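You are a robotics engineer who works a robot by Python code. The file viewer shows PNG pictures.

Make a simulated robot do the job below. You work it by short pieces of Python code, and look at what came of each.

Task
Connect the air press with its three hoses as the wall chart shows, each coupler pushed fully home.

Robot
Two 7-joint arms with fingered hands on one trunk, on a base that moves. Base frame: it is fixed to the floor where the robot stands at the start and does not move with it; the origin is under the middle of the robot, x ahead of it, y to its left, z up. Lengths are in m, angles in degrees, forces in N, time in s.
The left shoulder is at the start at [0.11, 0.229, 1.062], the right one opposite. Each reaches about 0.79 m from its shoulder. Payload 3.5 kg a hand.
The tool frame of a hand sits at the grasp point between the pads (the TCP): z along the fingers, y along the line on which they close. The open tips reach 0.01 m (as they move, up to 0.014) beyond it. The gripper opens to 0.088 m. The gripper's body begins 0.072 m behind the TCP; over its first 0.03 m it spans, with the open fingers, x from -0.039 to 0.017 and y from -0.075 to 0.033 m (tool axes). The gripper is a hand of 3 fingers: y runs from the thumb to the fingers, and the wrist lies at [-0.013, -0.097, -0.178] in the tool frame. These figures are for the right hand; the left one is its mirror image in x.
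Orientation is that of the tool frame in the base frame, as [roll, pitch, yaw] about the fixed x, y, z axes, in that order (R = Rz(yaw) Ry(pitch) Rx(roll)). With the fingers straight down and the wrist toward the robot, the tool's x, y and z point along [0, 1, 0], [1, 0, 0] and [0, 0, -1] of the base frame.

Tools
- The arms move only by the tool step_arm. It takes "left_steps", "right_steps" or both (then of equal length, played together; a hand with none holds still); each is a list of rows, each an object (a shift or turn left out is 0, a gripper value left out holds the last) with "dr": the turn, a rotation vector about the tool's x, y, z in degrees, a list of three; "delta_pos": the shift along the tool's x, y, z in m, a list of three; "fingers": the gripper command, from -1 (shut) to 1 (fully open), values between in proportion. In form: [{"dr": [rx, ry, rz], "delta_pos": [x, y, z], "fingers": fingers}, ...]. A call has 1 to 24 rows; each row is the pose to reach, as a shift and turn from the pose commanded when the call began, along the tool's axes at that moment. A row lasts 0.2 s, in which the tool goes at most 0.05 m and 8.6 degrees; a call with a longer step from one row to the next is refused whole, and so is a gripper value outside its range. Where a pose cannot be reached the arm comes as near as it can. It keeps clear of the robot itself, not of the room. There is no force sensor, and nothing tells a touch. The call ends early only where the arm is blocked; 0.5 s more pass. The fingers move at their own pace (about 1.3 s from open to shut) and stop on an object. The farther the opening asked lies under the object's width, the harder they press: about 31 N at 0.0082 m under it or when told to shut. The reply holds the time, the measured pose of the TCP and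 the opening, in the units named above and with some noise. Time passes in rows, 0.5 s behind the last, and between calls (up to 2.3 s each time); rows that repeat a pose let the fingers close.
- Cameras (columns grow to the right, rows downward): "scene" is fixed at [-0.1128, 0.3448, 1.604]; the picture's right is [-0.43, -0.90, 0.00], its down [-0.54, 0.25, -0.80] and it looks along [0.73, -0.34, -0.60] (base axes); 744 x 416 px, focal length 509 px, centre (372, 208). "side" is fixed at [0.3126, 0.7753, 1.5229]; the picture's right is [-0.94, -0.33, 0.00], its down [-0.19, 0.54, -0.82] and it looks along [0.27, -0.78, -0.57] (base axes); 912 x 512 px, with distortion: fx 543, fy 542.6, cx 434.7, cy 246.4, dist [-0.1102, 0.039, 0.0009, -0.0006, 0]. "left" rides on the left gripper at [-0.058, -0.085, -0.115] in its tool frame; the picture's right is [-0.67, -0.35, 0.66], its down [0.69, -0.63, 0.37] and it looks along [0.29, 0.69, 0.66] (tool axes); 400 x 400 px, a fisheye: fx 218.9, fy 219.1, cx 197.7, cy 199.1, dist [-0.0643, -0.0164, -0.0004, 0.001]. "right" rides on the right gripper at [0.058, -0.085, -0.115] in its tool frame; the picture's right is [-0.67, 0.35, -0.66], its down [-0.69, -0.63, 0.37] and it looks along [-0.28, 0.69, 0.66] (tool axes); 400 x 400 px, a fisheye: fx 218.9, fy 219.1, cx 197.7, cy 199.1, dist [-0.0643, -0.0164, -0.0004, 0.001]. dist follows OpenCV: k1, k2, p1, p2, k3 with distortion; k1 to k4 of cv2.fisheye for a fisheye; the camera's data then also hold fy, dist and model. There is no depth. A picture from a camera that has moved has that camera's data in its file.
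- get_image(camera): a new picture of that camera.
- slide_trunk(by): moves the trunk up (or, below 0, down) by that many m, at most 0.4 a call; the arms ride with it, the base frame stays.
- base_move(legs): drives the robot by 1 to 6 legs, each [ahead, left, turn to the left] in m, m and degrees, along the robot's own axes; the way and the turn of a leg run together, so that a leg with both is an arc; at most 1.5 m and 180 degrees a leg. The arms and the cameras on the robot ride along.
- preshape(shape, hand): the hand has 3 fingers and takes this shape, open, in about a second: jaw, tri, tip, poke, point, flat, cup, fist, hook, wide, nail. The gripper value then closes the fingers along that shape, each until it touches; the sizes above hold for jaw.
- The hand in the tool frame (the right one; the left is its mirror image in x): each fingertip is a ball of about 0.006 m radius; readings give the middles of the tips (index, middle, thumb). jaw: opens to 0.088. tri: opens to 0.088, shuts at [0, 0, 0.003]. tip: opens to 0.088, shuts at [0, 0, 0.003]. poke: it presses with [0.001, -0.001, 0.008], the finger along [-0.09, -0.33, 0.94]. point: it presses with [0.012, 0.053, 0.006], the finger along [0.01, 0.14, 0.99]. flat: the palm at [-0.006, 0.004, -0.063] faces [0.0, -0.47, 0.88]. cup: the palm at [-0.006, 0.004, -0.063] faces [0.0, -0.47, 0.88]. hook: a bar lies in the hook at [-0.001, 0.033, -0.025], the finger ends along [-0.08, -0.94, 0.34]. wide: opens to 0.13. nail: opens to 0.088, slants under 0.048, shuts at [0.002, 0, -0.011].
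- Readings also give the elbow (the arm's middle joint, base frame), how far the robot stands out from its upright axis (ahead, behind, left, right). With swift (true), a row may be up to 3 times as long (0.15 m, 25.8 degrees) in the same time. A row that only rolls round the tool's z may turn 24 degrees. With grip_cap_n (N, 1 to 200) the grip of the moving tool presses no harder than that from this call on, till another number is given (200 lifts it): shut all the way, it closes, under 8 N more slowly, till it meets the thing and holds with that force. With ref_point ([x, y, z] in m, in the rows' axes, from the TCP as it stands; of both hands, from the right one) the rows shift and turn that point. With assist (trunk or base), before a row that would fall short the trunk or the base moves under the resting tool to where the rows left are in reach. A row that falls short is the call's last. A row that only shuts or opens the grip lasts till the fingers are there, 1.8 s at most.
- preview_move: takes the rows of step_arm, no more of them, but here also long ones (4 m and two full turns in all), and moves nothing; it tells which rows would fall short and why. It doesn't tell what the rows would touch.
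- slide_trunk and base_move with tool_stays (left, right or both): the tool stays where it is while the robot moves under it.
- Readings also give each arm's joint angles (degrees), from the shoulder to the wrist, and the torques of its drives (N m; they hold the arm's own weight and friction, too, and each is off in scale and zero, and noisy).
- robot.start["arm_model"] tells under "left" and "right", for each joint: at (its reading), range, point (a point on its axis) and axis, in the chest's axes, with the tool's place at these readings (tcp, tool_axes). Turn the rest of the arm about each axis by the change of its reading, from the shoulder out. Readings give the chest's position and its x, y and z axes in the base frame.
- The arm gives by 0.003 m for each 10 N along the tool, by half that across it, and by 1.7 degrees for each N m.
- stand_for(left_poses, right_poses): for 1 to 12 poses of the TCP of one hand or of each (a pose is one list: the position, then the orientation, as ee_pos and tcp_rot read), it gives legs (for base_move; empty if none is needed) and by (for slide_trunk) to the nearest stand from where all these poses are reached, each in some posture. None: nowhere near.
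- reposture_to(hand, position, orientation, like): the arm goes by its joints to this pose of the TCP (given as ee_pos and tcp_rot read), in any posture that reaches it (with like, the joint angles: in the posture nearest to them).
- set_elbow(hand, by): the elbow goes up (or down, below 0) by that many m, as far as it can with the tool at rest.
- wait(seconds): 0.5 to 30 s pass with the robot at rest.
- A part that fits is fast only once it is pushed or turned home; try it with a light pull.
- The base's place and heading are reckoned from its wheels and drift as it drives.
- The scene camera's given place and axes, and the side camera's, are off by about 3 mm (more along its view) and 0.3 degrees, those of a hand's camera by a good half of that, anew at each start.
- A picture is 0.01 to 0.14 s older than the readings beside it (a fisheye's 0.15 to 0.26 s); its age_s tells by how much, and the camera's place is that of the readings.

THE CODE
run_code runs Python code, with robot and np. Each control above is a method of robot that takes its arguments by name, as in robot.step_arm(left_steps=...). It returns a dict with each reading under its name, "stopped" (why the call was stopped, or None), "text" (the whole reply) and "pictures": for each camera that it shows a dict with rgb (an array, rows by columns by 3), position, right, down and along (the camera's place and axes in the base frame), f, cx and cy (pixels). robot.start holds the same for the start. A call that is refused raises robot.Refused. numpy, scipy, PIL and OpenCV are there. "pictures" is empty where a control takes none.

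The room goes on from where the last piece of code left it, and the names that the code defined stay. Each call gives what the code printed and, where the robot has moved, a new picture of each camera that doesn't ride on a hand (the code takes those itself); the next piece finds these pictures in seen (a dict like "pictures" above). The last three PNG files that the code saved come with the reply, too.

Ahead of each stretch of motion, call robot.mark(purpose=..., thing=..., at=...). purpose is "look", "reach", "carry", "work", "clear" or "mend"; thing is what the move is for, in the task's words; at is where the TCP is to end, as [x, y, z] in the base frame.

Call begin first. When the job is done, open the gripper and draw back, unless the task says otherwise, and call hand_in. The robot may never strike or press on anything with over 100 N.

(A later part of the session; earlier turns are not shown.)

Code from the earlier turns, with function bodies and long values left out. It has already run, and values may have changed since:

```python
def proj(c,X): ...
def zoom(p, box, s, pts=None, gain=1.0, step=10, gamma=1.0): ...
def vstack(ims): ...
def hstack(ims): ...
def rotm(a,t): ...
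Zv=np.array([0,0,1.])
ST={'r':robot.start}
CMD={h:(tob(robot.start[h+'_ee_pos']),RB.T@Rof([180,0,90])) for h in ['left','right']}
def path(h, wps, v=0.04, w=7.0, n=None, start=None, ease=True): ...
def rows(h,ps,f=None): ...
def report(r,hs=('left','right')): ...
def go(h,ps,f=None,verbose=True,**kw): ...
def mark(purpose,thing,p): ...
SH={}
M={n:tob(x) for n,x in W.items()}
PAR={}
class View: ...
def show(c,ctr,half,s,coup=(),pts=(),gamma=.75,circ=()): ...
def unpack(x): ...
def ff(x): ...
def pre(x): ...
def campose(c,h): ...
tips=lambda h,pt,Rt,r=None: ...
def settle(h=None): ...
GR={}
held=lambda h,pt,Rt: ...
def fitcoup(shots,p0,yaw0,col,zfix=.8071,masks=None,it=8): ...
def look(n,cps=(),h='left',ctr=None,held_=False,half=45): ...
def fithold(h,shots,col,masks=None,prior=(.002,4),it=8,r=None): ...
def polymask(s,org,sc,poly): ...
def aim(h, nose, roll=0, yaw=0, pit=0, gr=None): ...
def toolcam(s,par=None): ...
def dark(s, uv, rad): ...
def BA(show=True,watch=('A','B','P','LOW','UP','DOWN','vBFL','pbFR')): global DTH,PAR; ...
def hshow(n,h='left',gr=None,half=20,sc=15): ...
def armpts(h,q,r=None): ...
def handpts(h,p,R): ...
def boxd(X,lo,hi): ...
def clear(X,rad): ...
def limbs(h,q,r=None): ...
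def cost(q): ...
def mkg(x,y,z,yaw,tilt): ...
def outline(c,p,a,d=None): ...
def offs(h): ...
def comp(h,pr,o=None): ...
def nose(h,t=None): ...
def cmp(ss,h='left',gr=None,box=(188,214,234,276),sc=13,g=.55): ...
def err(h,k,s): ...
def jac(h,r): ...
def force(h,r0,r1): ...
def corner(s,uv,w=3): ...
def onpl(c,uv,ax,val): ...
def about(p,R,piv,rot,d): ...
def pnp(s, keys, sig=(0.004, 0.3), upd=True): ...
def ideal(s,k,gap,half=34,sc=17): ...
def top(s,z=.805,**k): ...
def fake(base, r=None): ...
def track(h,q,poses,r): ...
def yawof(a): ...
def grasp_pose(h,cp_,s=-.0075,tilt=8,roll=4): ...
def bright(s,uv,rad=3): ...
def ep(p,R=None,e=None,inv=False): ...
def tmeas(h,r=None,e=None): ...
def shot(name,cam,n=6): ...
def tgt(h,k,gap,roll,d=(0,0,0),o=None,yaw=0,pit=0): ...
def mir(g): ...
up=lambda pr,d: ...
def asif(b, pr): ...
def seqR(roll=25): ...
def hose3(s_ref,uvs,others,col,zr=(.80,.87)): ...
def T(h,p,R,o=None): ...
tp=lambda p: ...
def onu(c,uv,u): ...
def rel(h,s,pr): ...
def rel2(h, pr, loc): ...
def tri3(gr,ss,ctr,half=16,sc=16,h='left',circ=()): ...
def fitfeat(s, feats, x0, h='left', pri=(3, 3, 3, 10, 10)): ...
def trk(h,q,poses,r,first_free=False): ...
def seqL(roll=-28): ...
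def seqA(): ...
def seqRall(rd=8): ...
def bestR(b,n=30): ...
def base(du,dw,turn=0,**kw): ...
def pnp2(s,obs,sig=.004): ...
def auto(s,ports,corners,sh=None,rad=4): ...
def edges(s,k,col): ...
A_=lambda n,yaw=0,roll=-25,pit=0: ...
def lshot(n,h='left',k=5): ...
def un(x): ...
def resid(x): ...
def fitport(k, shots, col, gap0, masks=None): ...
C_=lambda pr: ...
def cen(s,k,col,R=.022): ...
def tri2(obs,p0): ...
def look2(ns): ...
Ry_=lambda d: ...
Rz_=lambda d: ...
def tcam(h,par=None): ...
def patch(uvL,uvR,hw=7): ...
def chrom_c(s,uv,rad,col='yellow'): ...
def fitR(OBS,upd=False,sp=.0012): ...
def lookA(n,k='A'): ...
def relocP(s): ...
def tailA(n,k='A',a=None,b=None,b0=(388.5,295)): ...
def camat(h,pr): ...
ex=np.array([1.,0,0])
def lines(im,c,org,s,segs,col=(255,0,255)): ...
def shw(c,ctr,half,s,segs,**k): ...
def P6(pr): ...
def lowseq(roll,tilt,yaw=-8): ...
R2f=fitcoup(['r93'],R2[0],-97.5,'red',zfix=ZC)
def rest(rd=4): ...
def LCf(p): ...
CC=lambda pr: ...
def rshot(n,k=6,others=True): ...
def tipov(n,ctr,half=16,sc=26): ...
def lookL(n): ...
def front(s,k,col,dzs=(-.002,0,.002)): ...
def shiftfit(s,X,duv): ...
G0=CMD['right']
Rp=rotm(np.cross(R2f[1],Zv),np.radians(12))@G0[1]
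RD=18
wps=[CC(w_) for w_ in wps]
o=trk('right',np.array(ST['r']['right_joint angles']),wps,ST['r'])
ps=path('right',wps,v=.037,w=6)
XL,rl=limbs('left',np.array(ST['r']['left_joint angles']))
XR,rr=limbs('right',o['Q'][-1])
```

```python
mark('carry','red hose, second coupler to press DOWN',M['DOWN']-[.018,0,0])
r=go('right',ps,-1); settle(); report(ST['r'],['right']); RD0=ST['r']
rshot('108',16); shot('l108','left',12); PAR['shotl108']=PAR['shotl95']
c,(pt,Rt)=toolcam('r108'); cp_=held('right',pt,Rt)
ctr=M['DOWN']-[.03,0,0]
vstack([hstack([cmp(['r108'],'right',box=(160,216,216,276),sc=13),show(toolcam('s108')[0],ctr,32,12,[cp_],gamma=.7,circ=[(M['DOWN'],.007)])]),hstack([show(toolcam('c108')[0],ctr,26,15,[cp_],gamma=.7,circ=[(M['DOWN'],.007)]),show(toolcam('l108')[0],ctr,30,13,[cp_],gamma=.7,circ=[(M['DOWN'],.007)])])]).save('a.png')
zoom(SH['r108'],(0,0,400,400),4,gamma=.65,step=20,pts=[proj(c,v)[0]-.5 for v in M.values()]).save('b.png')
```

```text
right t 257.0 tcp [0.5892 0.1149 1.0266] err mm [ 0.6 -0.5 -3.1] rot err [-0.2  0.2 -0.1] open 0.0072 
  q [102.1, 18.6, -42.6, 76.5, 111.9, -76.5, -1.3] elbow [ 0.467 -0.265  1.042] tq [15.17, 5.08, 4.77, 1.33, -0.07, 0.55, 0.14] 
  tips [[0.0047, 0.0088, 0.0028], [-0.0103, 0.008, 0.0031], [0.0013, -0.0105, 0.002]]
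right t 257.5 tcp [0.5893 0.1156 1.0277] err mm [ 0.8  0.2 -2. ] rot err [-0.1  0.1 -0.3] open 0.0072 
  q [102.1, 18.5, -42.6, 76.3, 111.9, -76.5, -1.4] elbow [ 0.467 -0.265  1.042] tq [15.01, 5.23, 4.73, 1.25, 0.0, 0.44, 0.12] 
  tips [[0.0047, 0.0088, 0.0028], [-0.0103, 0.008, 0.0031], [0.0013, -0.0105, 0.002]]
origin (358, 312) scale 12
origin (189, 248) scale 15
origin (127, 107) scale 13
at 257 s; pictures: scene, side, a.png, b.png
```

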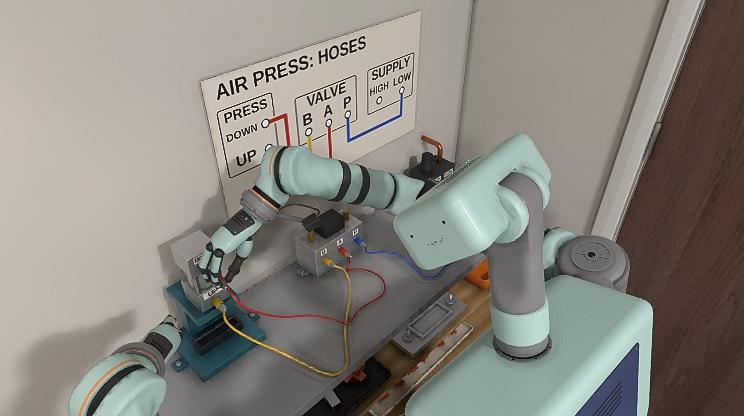

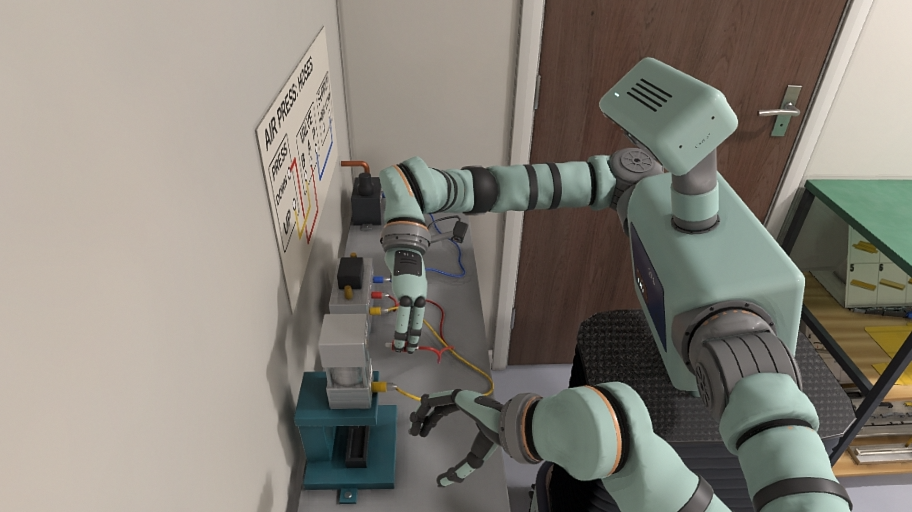

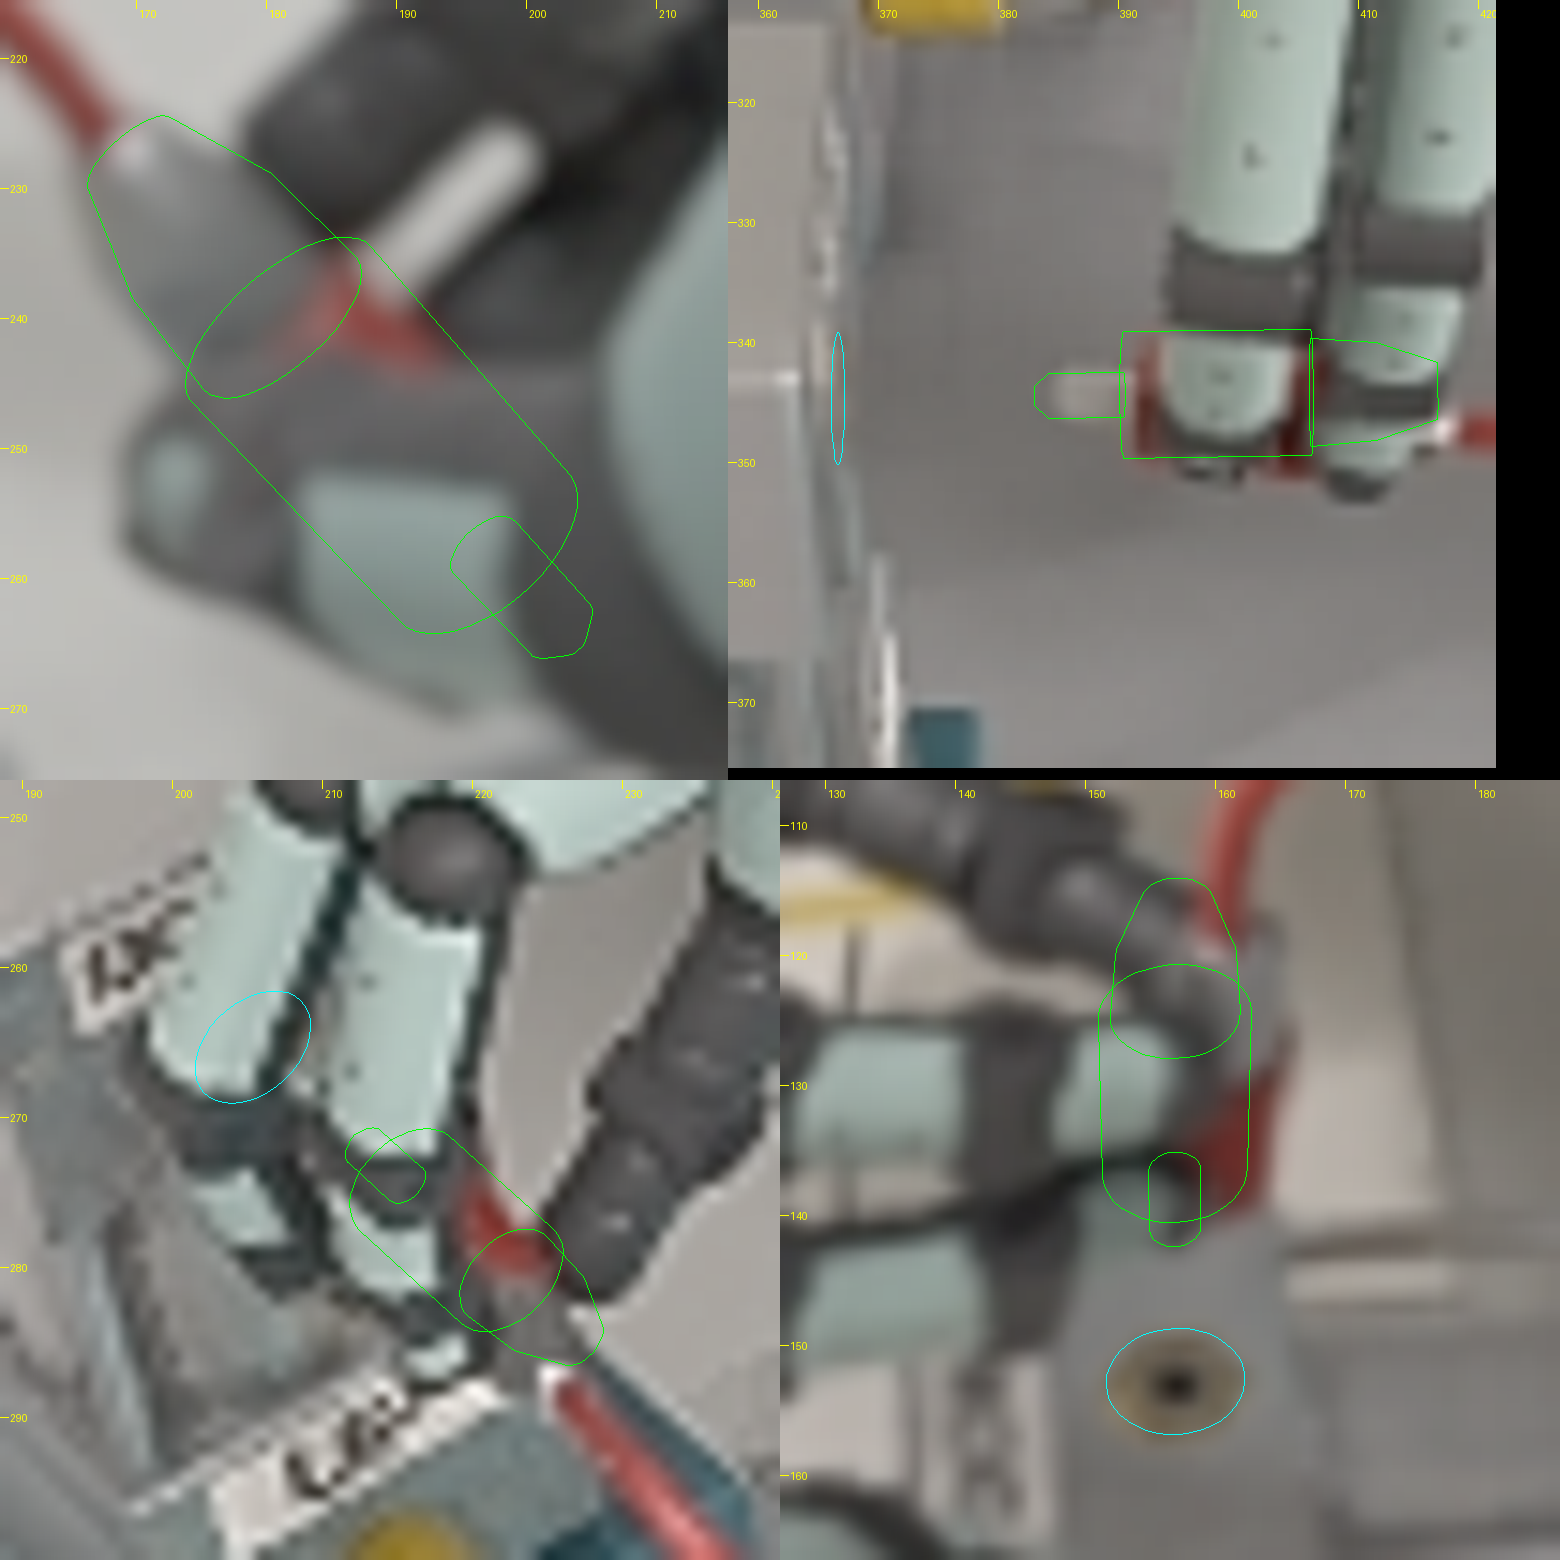

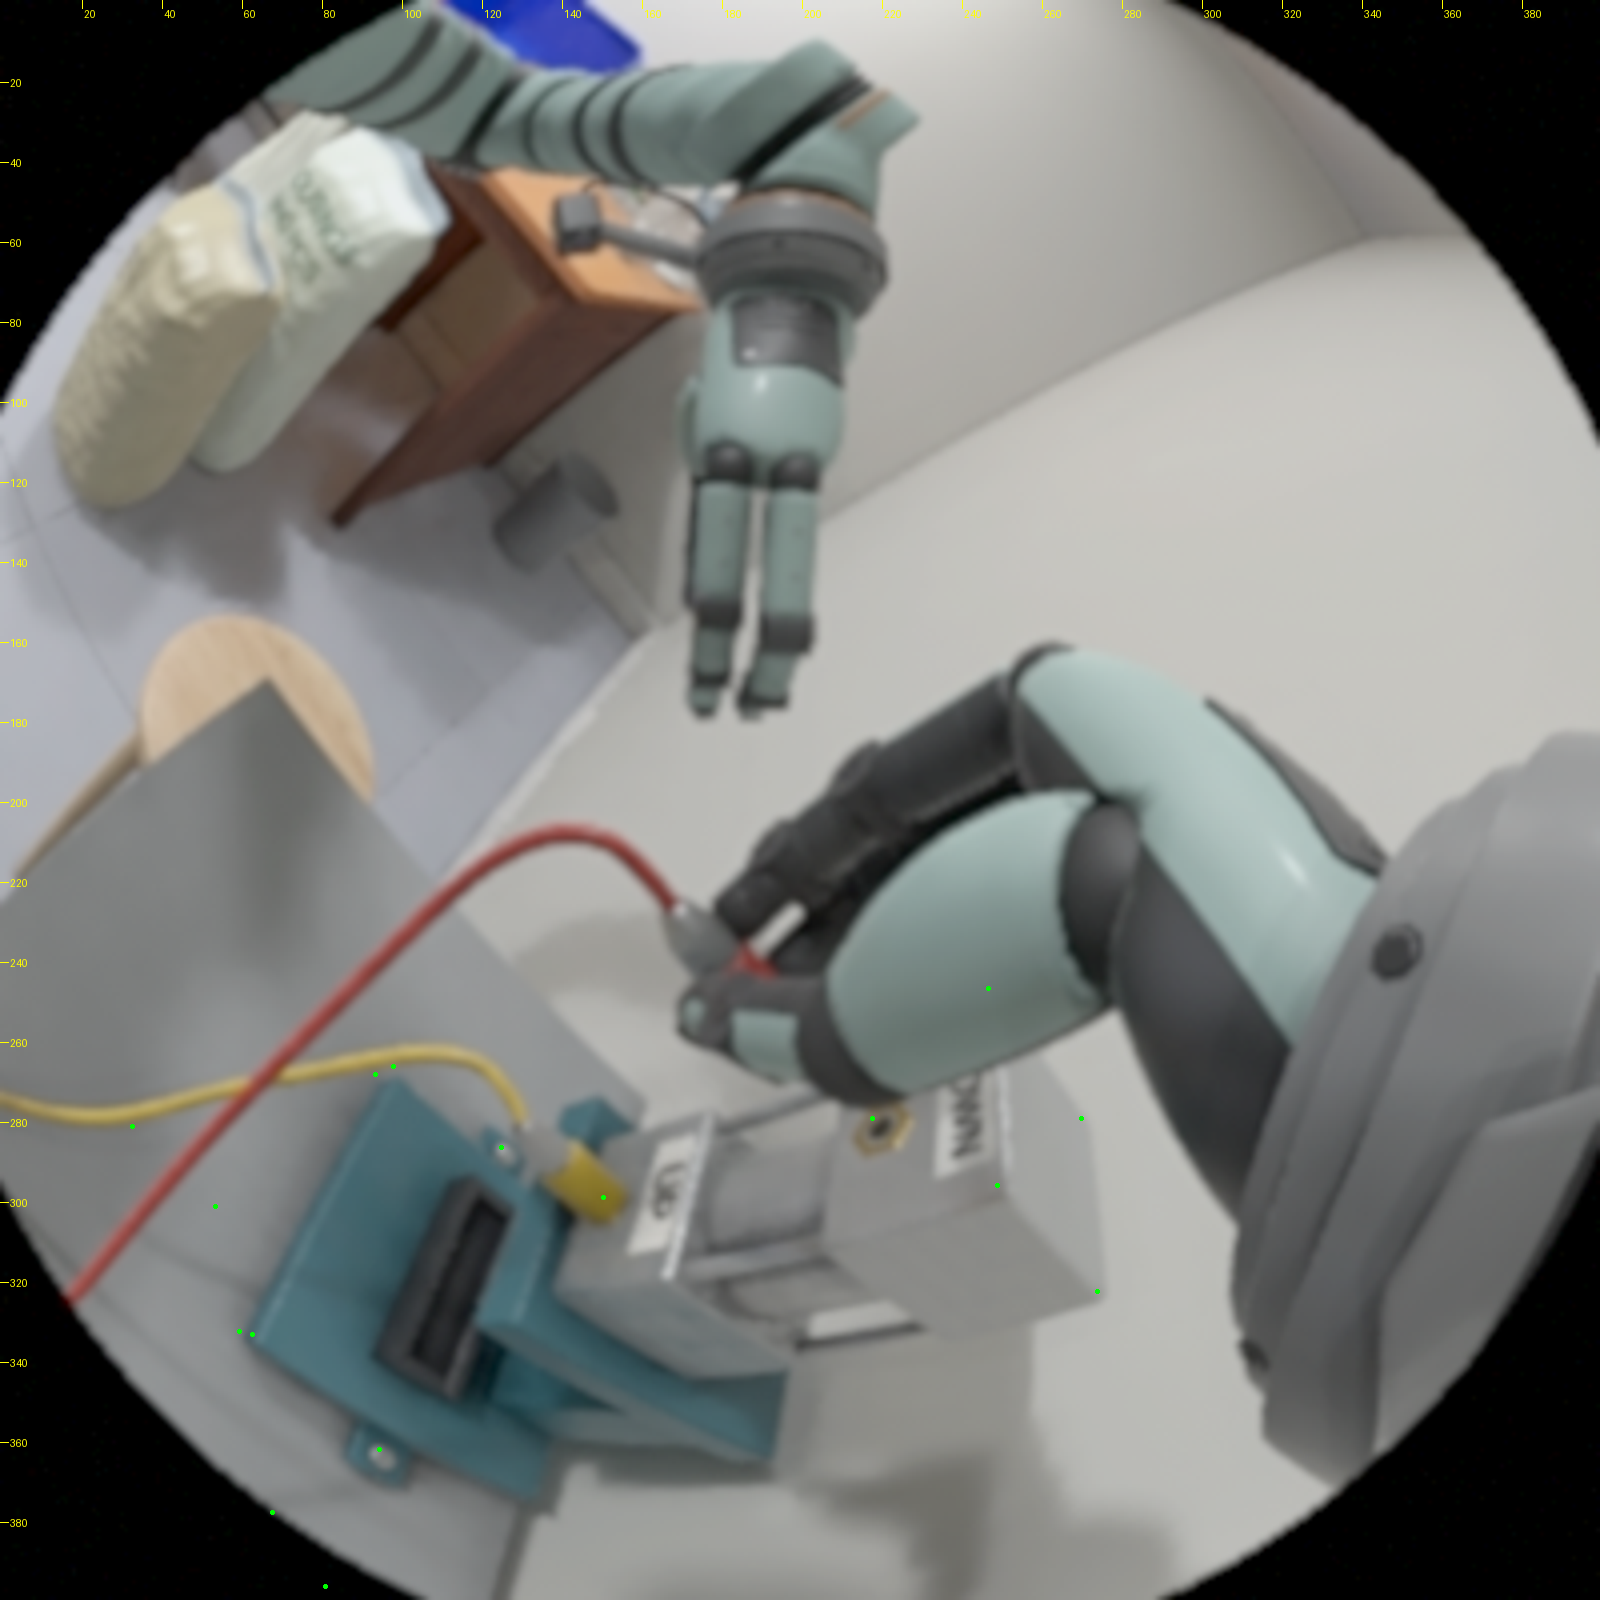

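```python
shot('s108','side',24); shot('c108','scene',24)
s='r108'; c=toolcam(s)[0]
ob={'DOWN':(dark(s,np.array([220.,282.]),2),.25),'boltL':(bright(s,np.array([126,288.]),3),.6),'boltR':(bright(s,np.array([95.3,364]),3),.6),'pTBR':(np.array([276.,324.6]),.7)}
print({k:o.round(1) for k,(o,g) in ob.items()}); pnp2(s,ob,sig=.004)
print('true-cmd',(toolcam(s)[1][0]-CMD['right'][0])*1000,LCf(CMD['right'][0])*1000,offs('right')[0]*1000)
s='l108'; c=toolcam(s)[0]; pnp2(s,{'DOWN':(dark(s,proj(c,M['DOWN'])[0],3),.2),'boltL':(bright(s,proj(c,M['boltL'])[0],2),.5),**{k:(bright(s,proj(c,M[k])[0],2),.5) for k in('cB','cA')}},sig=.01)
tl={'r108':bright('r108',np.array([169.8,227.3]),2)-.5,'s108':bright('s108',np.array([417.5,347.7]),2)-.5,'c108':bright('c108',np.array([225.7,287.5]),1)-.5,'l108':np.array([160.3,119.])}
print(tl)
p,e=tri2(list(tl.items()),M['DOWN']-[.06,0,0]); print('tail',((p-M['DOWN'])*1000).round(1),e.round(1))
hstack([zoom(SH['s108'],(378,332,426,358),20,gamma=.7),zoom(SH['l108'],(146,110,172,148),14,gamma=.7),zoom(SH['c108'],(212,268,234,294),20,gamma=.7)]).save('a.png')
print(proj(toolcam('s108')[0],[M['DOWN'],M['DOWN']-[.021,0,0],M['DOWN']-[.06,0,0],M['UP'],M['UP']-[.033,0,0]])-.5)
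```

```text
{'DOWN': array([220.2, 282.2]), 'boltL': array([125.9, 287.6]), 'boltR': array([ 94.4, 363.7]), 'pTBR': array([276. , 324.6])}
pnp r108 [ 1.5  1.1 -0. ] [-0.02 -0.06 -0.01] cost 1.8 {'DOWN': [-0.1, -0.1], 'boltL': [0.1, 0.6], 'boltR': [0.7, 0.1], 'pTBR': [0.3, 0.5]}
true-cmd [ 2.2776  1.2992 -2.0034] [ 3.364  -0.9444 -0.4   ] [ 0.7937  0.2296 -1.9802]
pnp l108 [ 1.6 -0.2 -1.1] [-0.04  0.02 -0.14] cost 1.4 {'DOWN': [-0.0, 0.1], 'boltL': [0.1, -0.7], 'cB': [0.1, -0.3], 'cA': [-0.2, -0.0]}
{'r108': array([169.8168, 226.9287]), 's108': array([416.9994, 347.3764]), 'c108': array([225.246 , 287.2076]), 'l108': array([160.3, 119. ])}
tail [-64.3   4.2  -2.6] [-0.   0.2 -0.1  0.4 -0.   0.3 -0.5 -0.3]
[[366.6768 344.708 ]
 [383.062  344.5139]
 [413.5038 344.1046]
 [370.9437 387.0285]
 [394.9868 386.726 ]]
at 257 s; pictures: a.png
```

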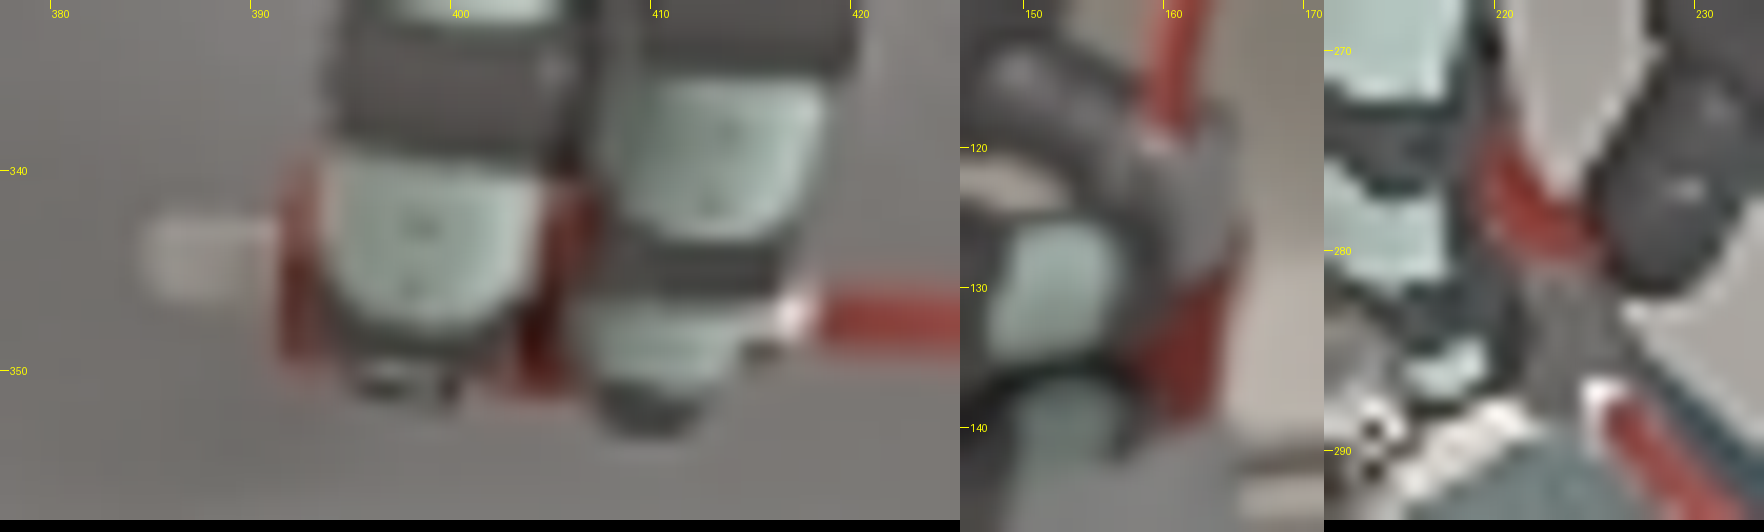

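```python
def cand(nw,nz,tw,tz,nu=-.0228):
    n=M['DOWN']+[nu,nw/1000,nz/1000]; t=M['DOWN']+[nu-.042,tw/1000,tz/1000]; a=(n-t)/np.linalg.norm(n-t); return n-a*.0195,a
def four(n,cp_,ctr=None):
    ctr=cp_[0]-[.003,0,0] if ctr is None else ctr
    return vstack([hstack([show(toolcam('r'+n)[0],ctr,30,13,[cp_],gamma=.7),show(toolcam('s'+n)[0],ctr,22,18,[cp_],gamma=.7)]),hstack([show(toolcam('c'+n)[0],ctr,16,24,[cp_],gamma=.7),show(toolcam('l'+n)[0],ctr,20,20,[cp_],gamma=.7)])])
cD=cand(0.2,0.1,3.6,-3.3)
four('108',cD).save('a.png')
pt,Rt=toolcam('r108')[1]; c0=Rt.T@(cD[0]-pt); a0=Rt.T@cD[1]; print((c0*1000).round(1),np.degrees([np.arcsin(a0[1]),np.arctan2(a0[2],-a0[0])]).round(1))
print(((tips('right',pt,Rt)-cD[0])*1000).round(1),[round(1000*np.linalg.norm(np.cross(t-cD[0],cD[1])),1) for t in tips('right',pt,Rt)])
```

```text
origin (156, 216) scale 13
origin (380, 324) scale 18
origin (204, 264) scale 24
origin (138, 110) scale 20
[-7.4 -0.9  5.8] [-5.   1.1]
[[-12.8   8.4   4.3]
 [  2.2   7.6   5.7]
 [ -8.8 -10.3  -0.4]] [np.float64(9.0), np.float64(9.5), np.float64(11.0)]
at 257 s; pictures: a.png
```

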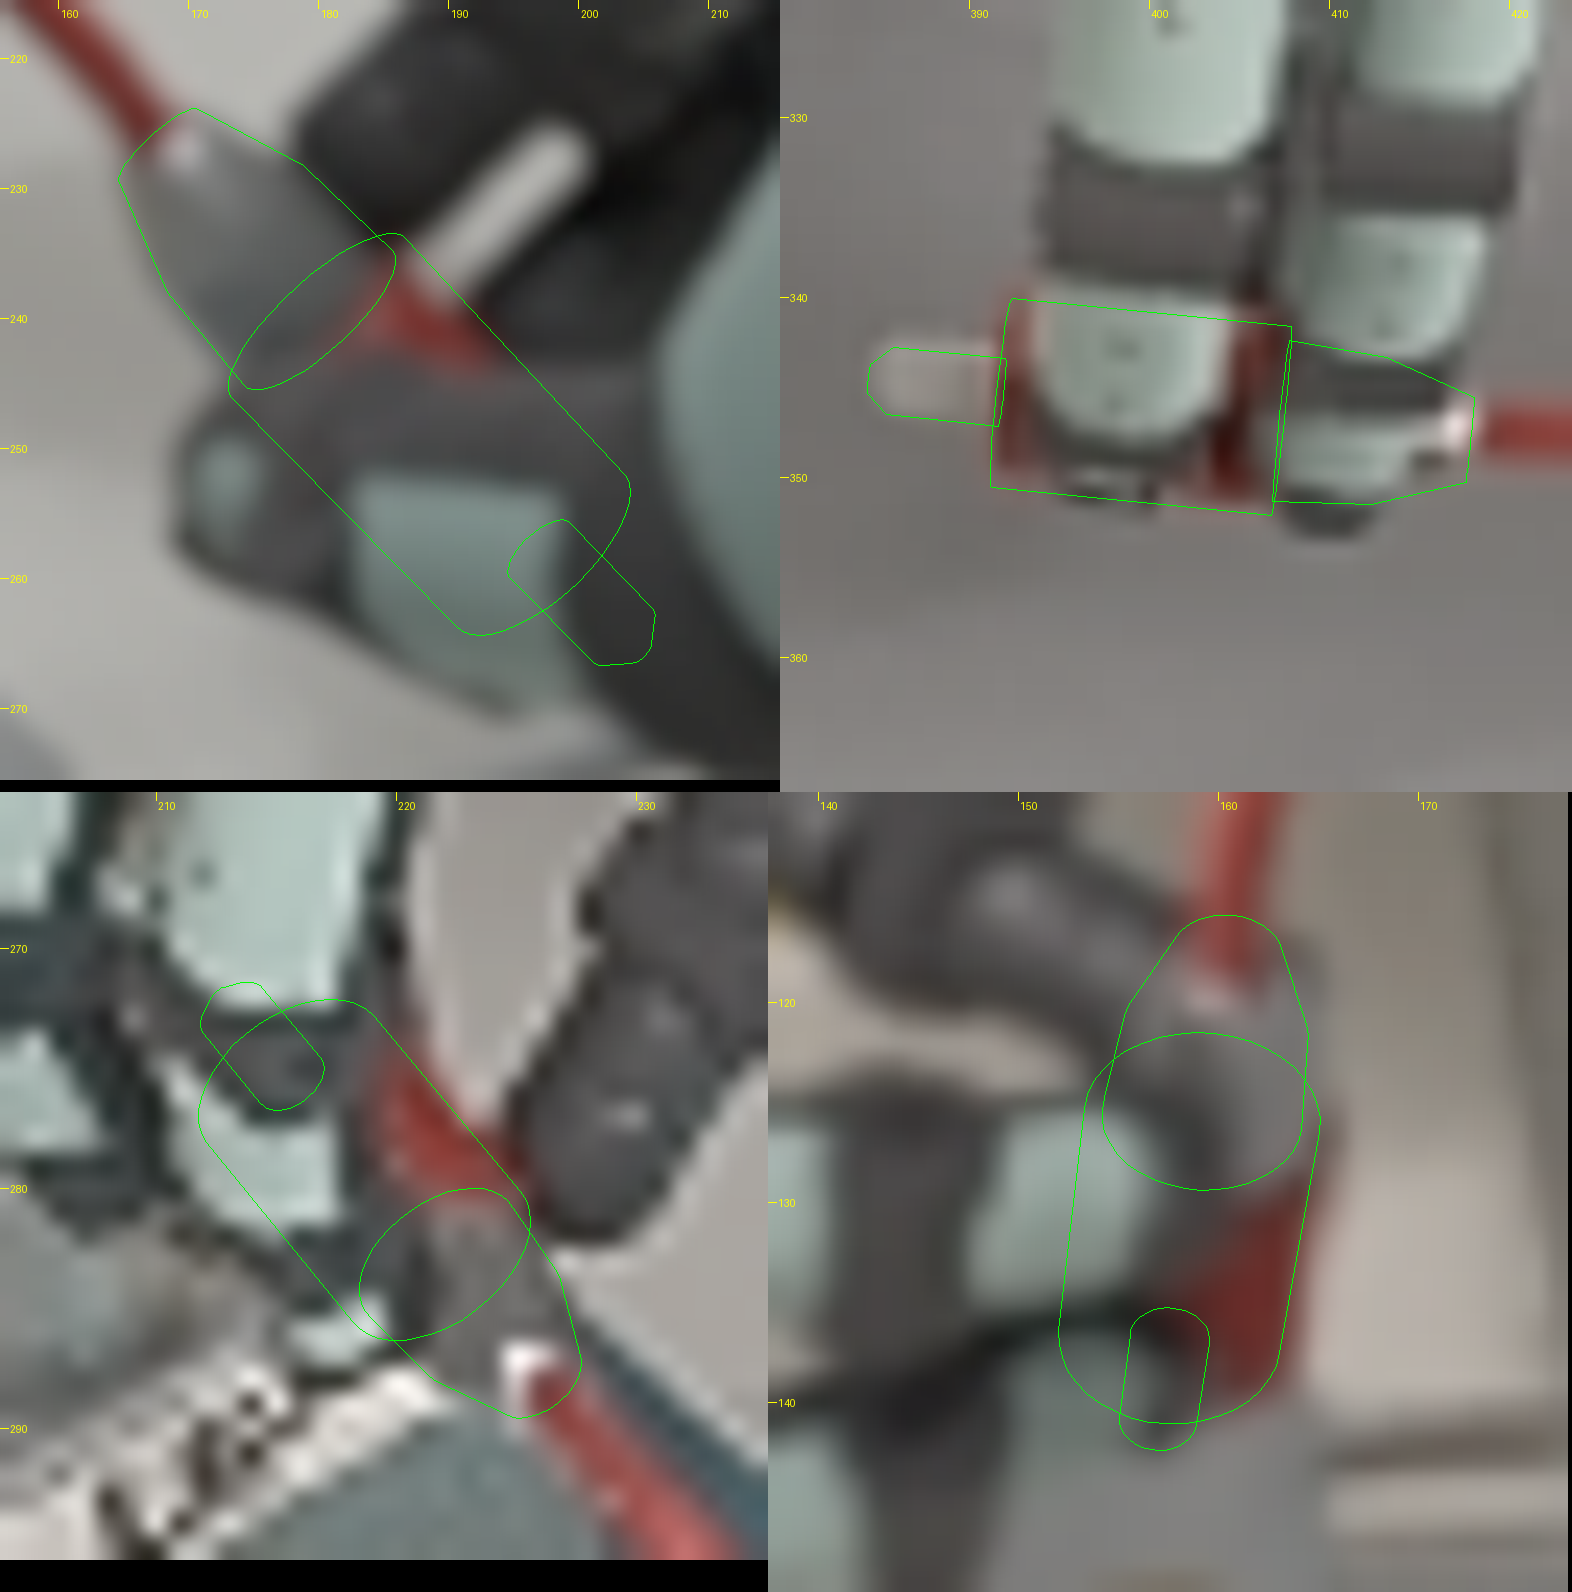

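```python
cD=cand(-.2,-.2,3.3,-3.5)
pt,Rt=toolcam('r108')[1]; GR['right']=(Rt.T@(cD[0]-pt),Rt.T@cD[1])
OD=(pt-CMD['right'][0],Rt@CMD['right'][1].T); CD=lambda pr:comp('right',pr,OD)
DL=OD[0]-LCf(CMD['right'][0])
tg=CD(aim('right',M['DOWN']+[-.003,0,0],RD)); print((tg[0]-CMD['right'][0])*1000)
mark('work','red coupler into press port DOWN',tg[0]+[.012,0,0])
r=go('right',path('right',[tg],v=.006,w=2.2),-1); settle(); report(ST['r'],['right'])
def dshot(n,k=14):
    rshot(n,k); PAR['shotr'+n][3:]=PAR['shotr108'][3:]; shot('l'+n,'left',k); PAR['shotl'+n]=PAR['shotl108']
    s='r'+n; c=toolcam(s)[0]
    ob={k:(bright(s,proj(c,M[k])[0],3),.6) for k in('boltL','boltR')}
    c=toolcam('l'+n)[0]; print('left bolt',(proj(c,M['boltL'])[0]-bright('l'+n,proj(c,M['boltL'])[0],2)).round(1),'right bolts',{k:(proj(toolcam(s)[0],M[k])[0]-o).round(1) for k,(o,g) in ob.items()})
dshot('109')
pt,Rt=toolcam('r109')[1]; cp_=held('right',pt,Rt); print(nose('right',(pt,Rt))[0]-M['DOWN'])
four('109',cp_).save('a.png')
```

```text
[20.1702 -2.0535  2.3414]
right t 259.7 tcp [0.6082 0.1127 1.0319] err mm [-0.5 -0.6 -0.1] rot err [-0.   0.1 -0.4] open 0.0073 
  q [104.3, 15.1, -39.5, 62.6, 122.5, -83.7, -10.4] elbow [ 0.464 -0.24   1.049] tq [15.68, 5.46, 4.0, 1.53, 0.12, 0.41, 0.08] 
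  tips [[0.0047, 0.0088, 0.0028], [-0.0103, 0.008, 0.0031], [0.0, -0.0125, 0.0018]]
right t 260.2 tcp [0.6084 0.1128 1.0319] err mm [-0.3 -0.5 -0.1] rot err [-0.   0.1 -0.4] open 0.0073 
  q [104.3, 15.1, -39.5, 62.5, 122.6, -83.7, -10.4] elbow [ 0.464 -0.24   1.049] tq [16.12, 4.69, 4.14, 1.5, 0.12, 0.41, 0.11] 
  tips [[0.0047, 0.0088, 0.0028], [-0.0103, 0.008, 0.0031], [0.0, -0.0125, 0.0018]]
left bolt [-0.  -0.7] right bolts {'boltL': array([0.9, 4.9]), 'boltR': array([-0.7, -0.1])}
[-0.003  -0.0002 -0.    ]
origin (156, 217) scale 13
origin (365, 322) scale 18
origin (198, 257) scale 24
origin (137, 120) scale 20
at 260 s; pictures: scene, side, a.png
```

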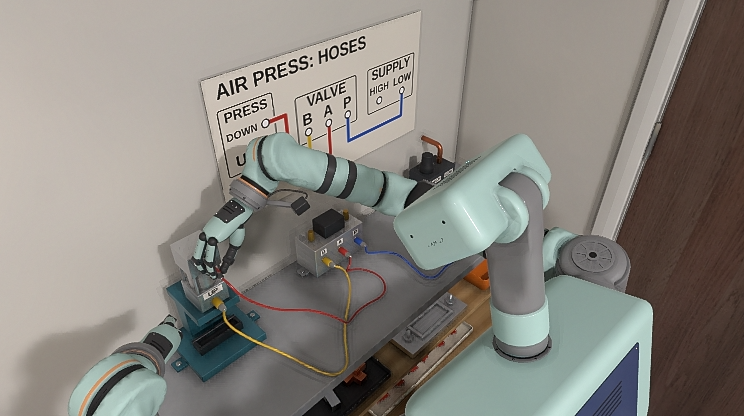

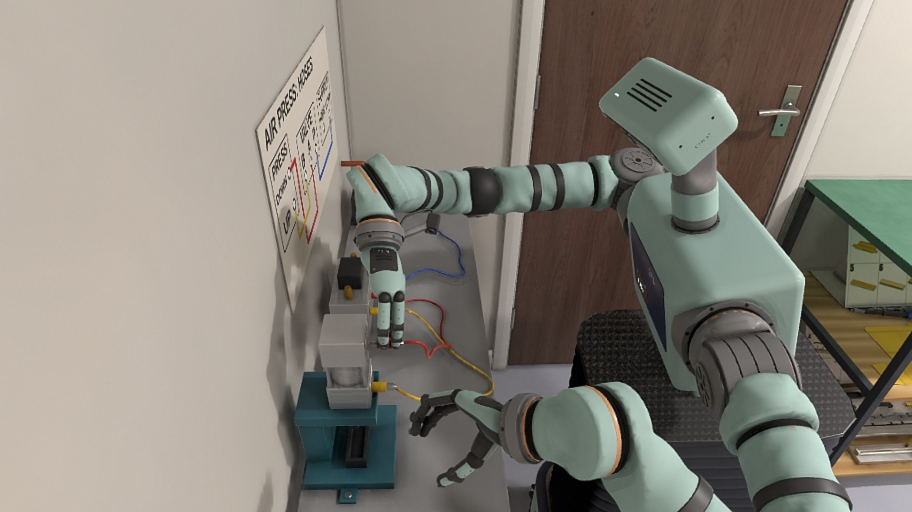

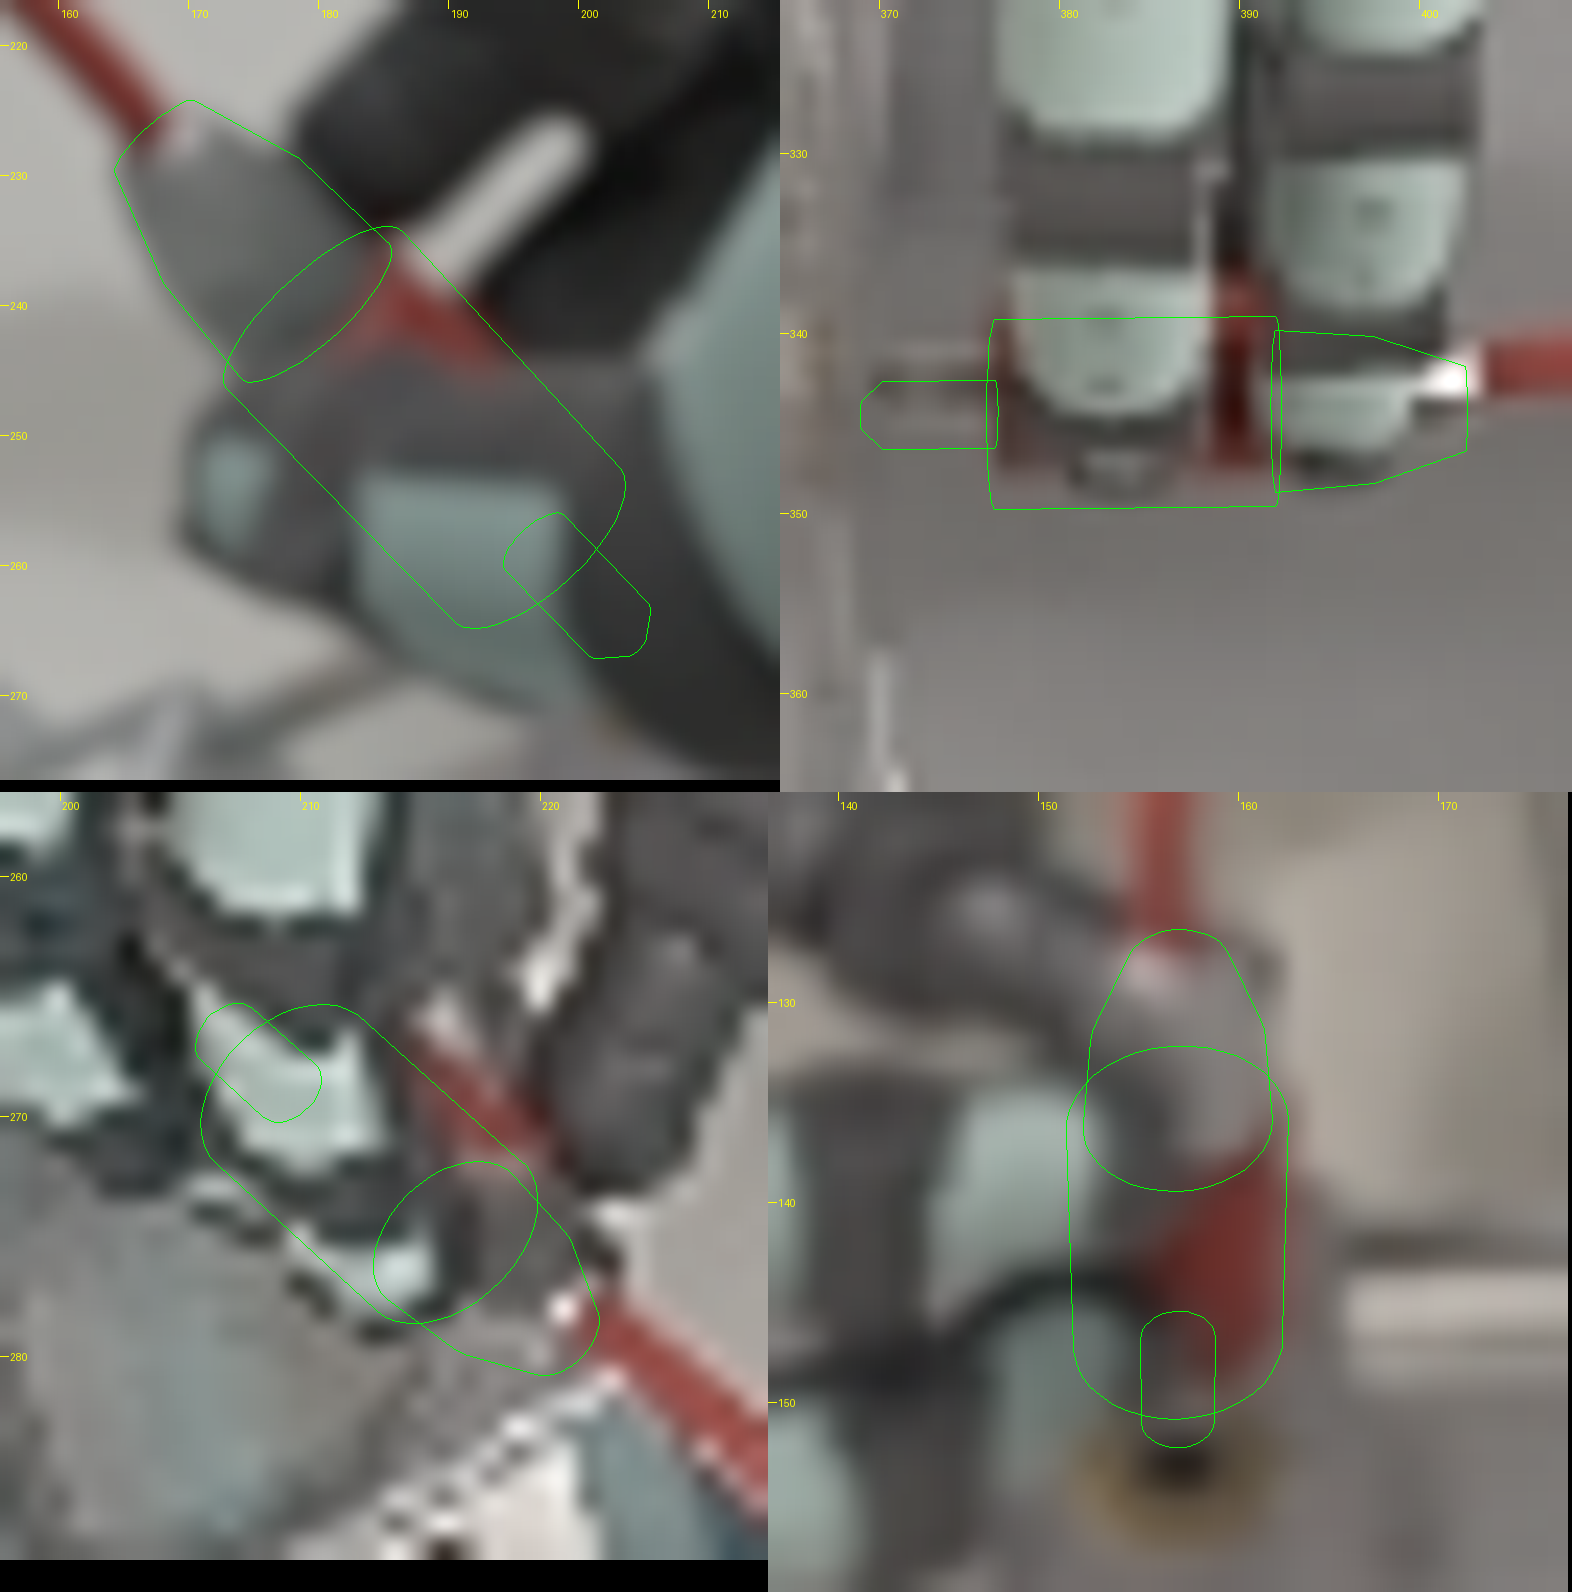

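```python
D1=CMD['right']; RD1=ST['r']
ps=[up(D1,np.array(d)/1000) for d in ([.4,.7,-1.0],[1.2,1.0,-1.5],[3,1.0,-1.5],[5,1.0,-1.5],[7,1.0,-1.5],[9,1.0,-1.5],[10,1.0,-1.5])]
r=go('right',ps,-1,grip_cap_n=7); settle(); report(ST['r'],['right']); force('right',RD1,ST['r'])
FREE=False; OF=offs('right')[0]*0+np.array([.0008,.0002,-.002])
dshot('110')
pt,Rt=toolcam('r110')[1]; print(nose('right',(pt,Rt))[0]-M['DOWN'])
def tailD(n,guess=None):
    g=M['DOWN']-[.037,0,0] if guess is None else guess
    tl={}
    for cam,rad in(('r',2),('s',2),('c',1)):
        q=proj(toolcam(cam+n)[0],g)[0]; q=bright(cam+n,q,rad+1); tl[cam+n]=bright(cam+n,q,rad)-.5
    p,e=tri2(list(tl.items()),g); print({k:v.round(1) for k,v in tl.items()},'tail',((p-M['DOWN'])*1000).round(1),e.round(1)); return p
idl=lambda g:(M['DOWN']-[.01+g,0,0],ex)
four('110',idl(.005)).save('a.png'); p=tailD('110')
```

```text
right t 262.1 tcp [0.6193 0.1117 1.0299] err mm [ 0.6 -2.7 -0.6] rot err [-0.   0.1 -0.4] open 0.0002 
  q [105.0, 13.9, -39.0, 58.6, 123.1, -84.5, -13.0] elbow [ 0.465 -0.237  1.052] tq [16.51, 4.41, 4.01, 1.54, 0.15, 0.33, 0.09] 
  tips [[0.0046, 0.004, 0.0044], [-0.0094, 0.0017, 0.0043], [-0.0003, -0.0047, 0.0032]]
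right t 262.7 tcp [0.6195 0.1116 1.0301] err mm [ 0.8 -2.7 -0.4] rot err [-0.   0.1 -0.4] open 0.0002 
  q [105.0, 13.9, -39.0, 58.5, 123.1, -84.5, -13.0] elbow [ 0.467 -0.234  1.053] tq [16.58, 5.36, 3.9, 1.43, 0.14, 0.38, 0.08] 
  tips [[0.0043, 0.0034, 0.0037], [-0.0087, 0.0018, 0.0025], [0.0003, -0.0029, 0.0025]]
dtau [ 0.46  0.67 -0.24 -0.07  0.02 -0.03 -0.03] force at tcp [-0.1  0.6 -0.3] resid [ 0.4   0.34 -0.36 -0.01  0.04  0.   -0.03] wrench [-0.61  0.21 -0.57  0.08 -0.07 -0.12]
left bolt [-0.4 -0.2] right bolts {'boltL': array([-2.7,  6.5]), 'boltR': array([ 0.4, -0.5])}
[ 0.0069 -0.0022  0.0001]
origin (154, 213) scale 13
origin (359, 323) scale 18
origin (195, 255) scale 24
origin (137, 124) scale 20
{'r110': array([167.7, 220.7]), 's110': array([397.9, 333.4]), 'c110': array([215.1, 276.4])} tail [-40.2  -4.    6.6] [ 1.5 -0.6  0.1  5.   5.1 -3.2]
at 263 s; pictures: scene, side, a.png
```

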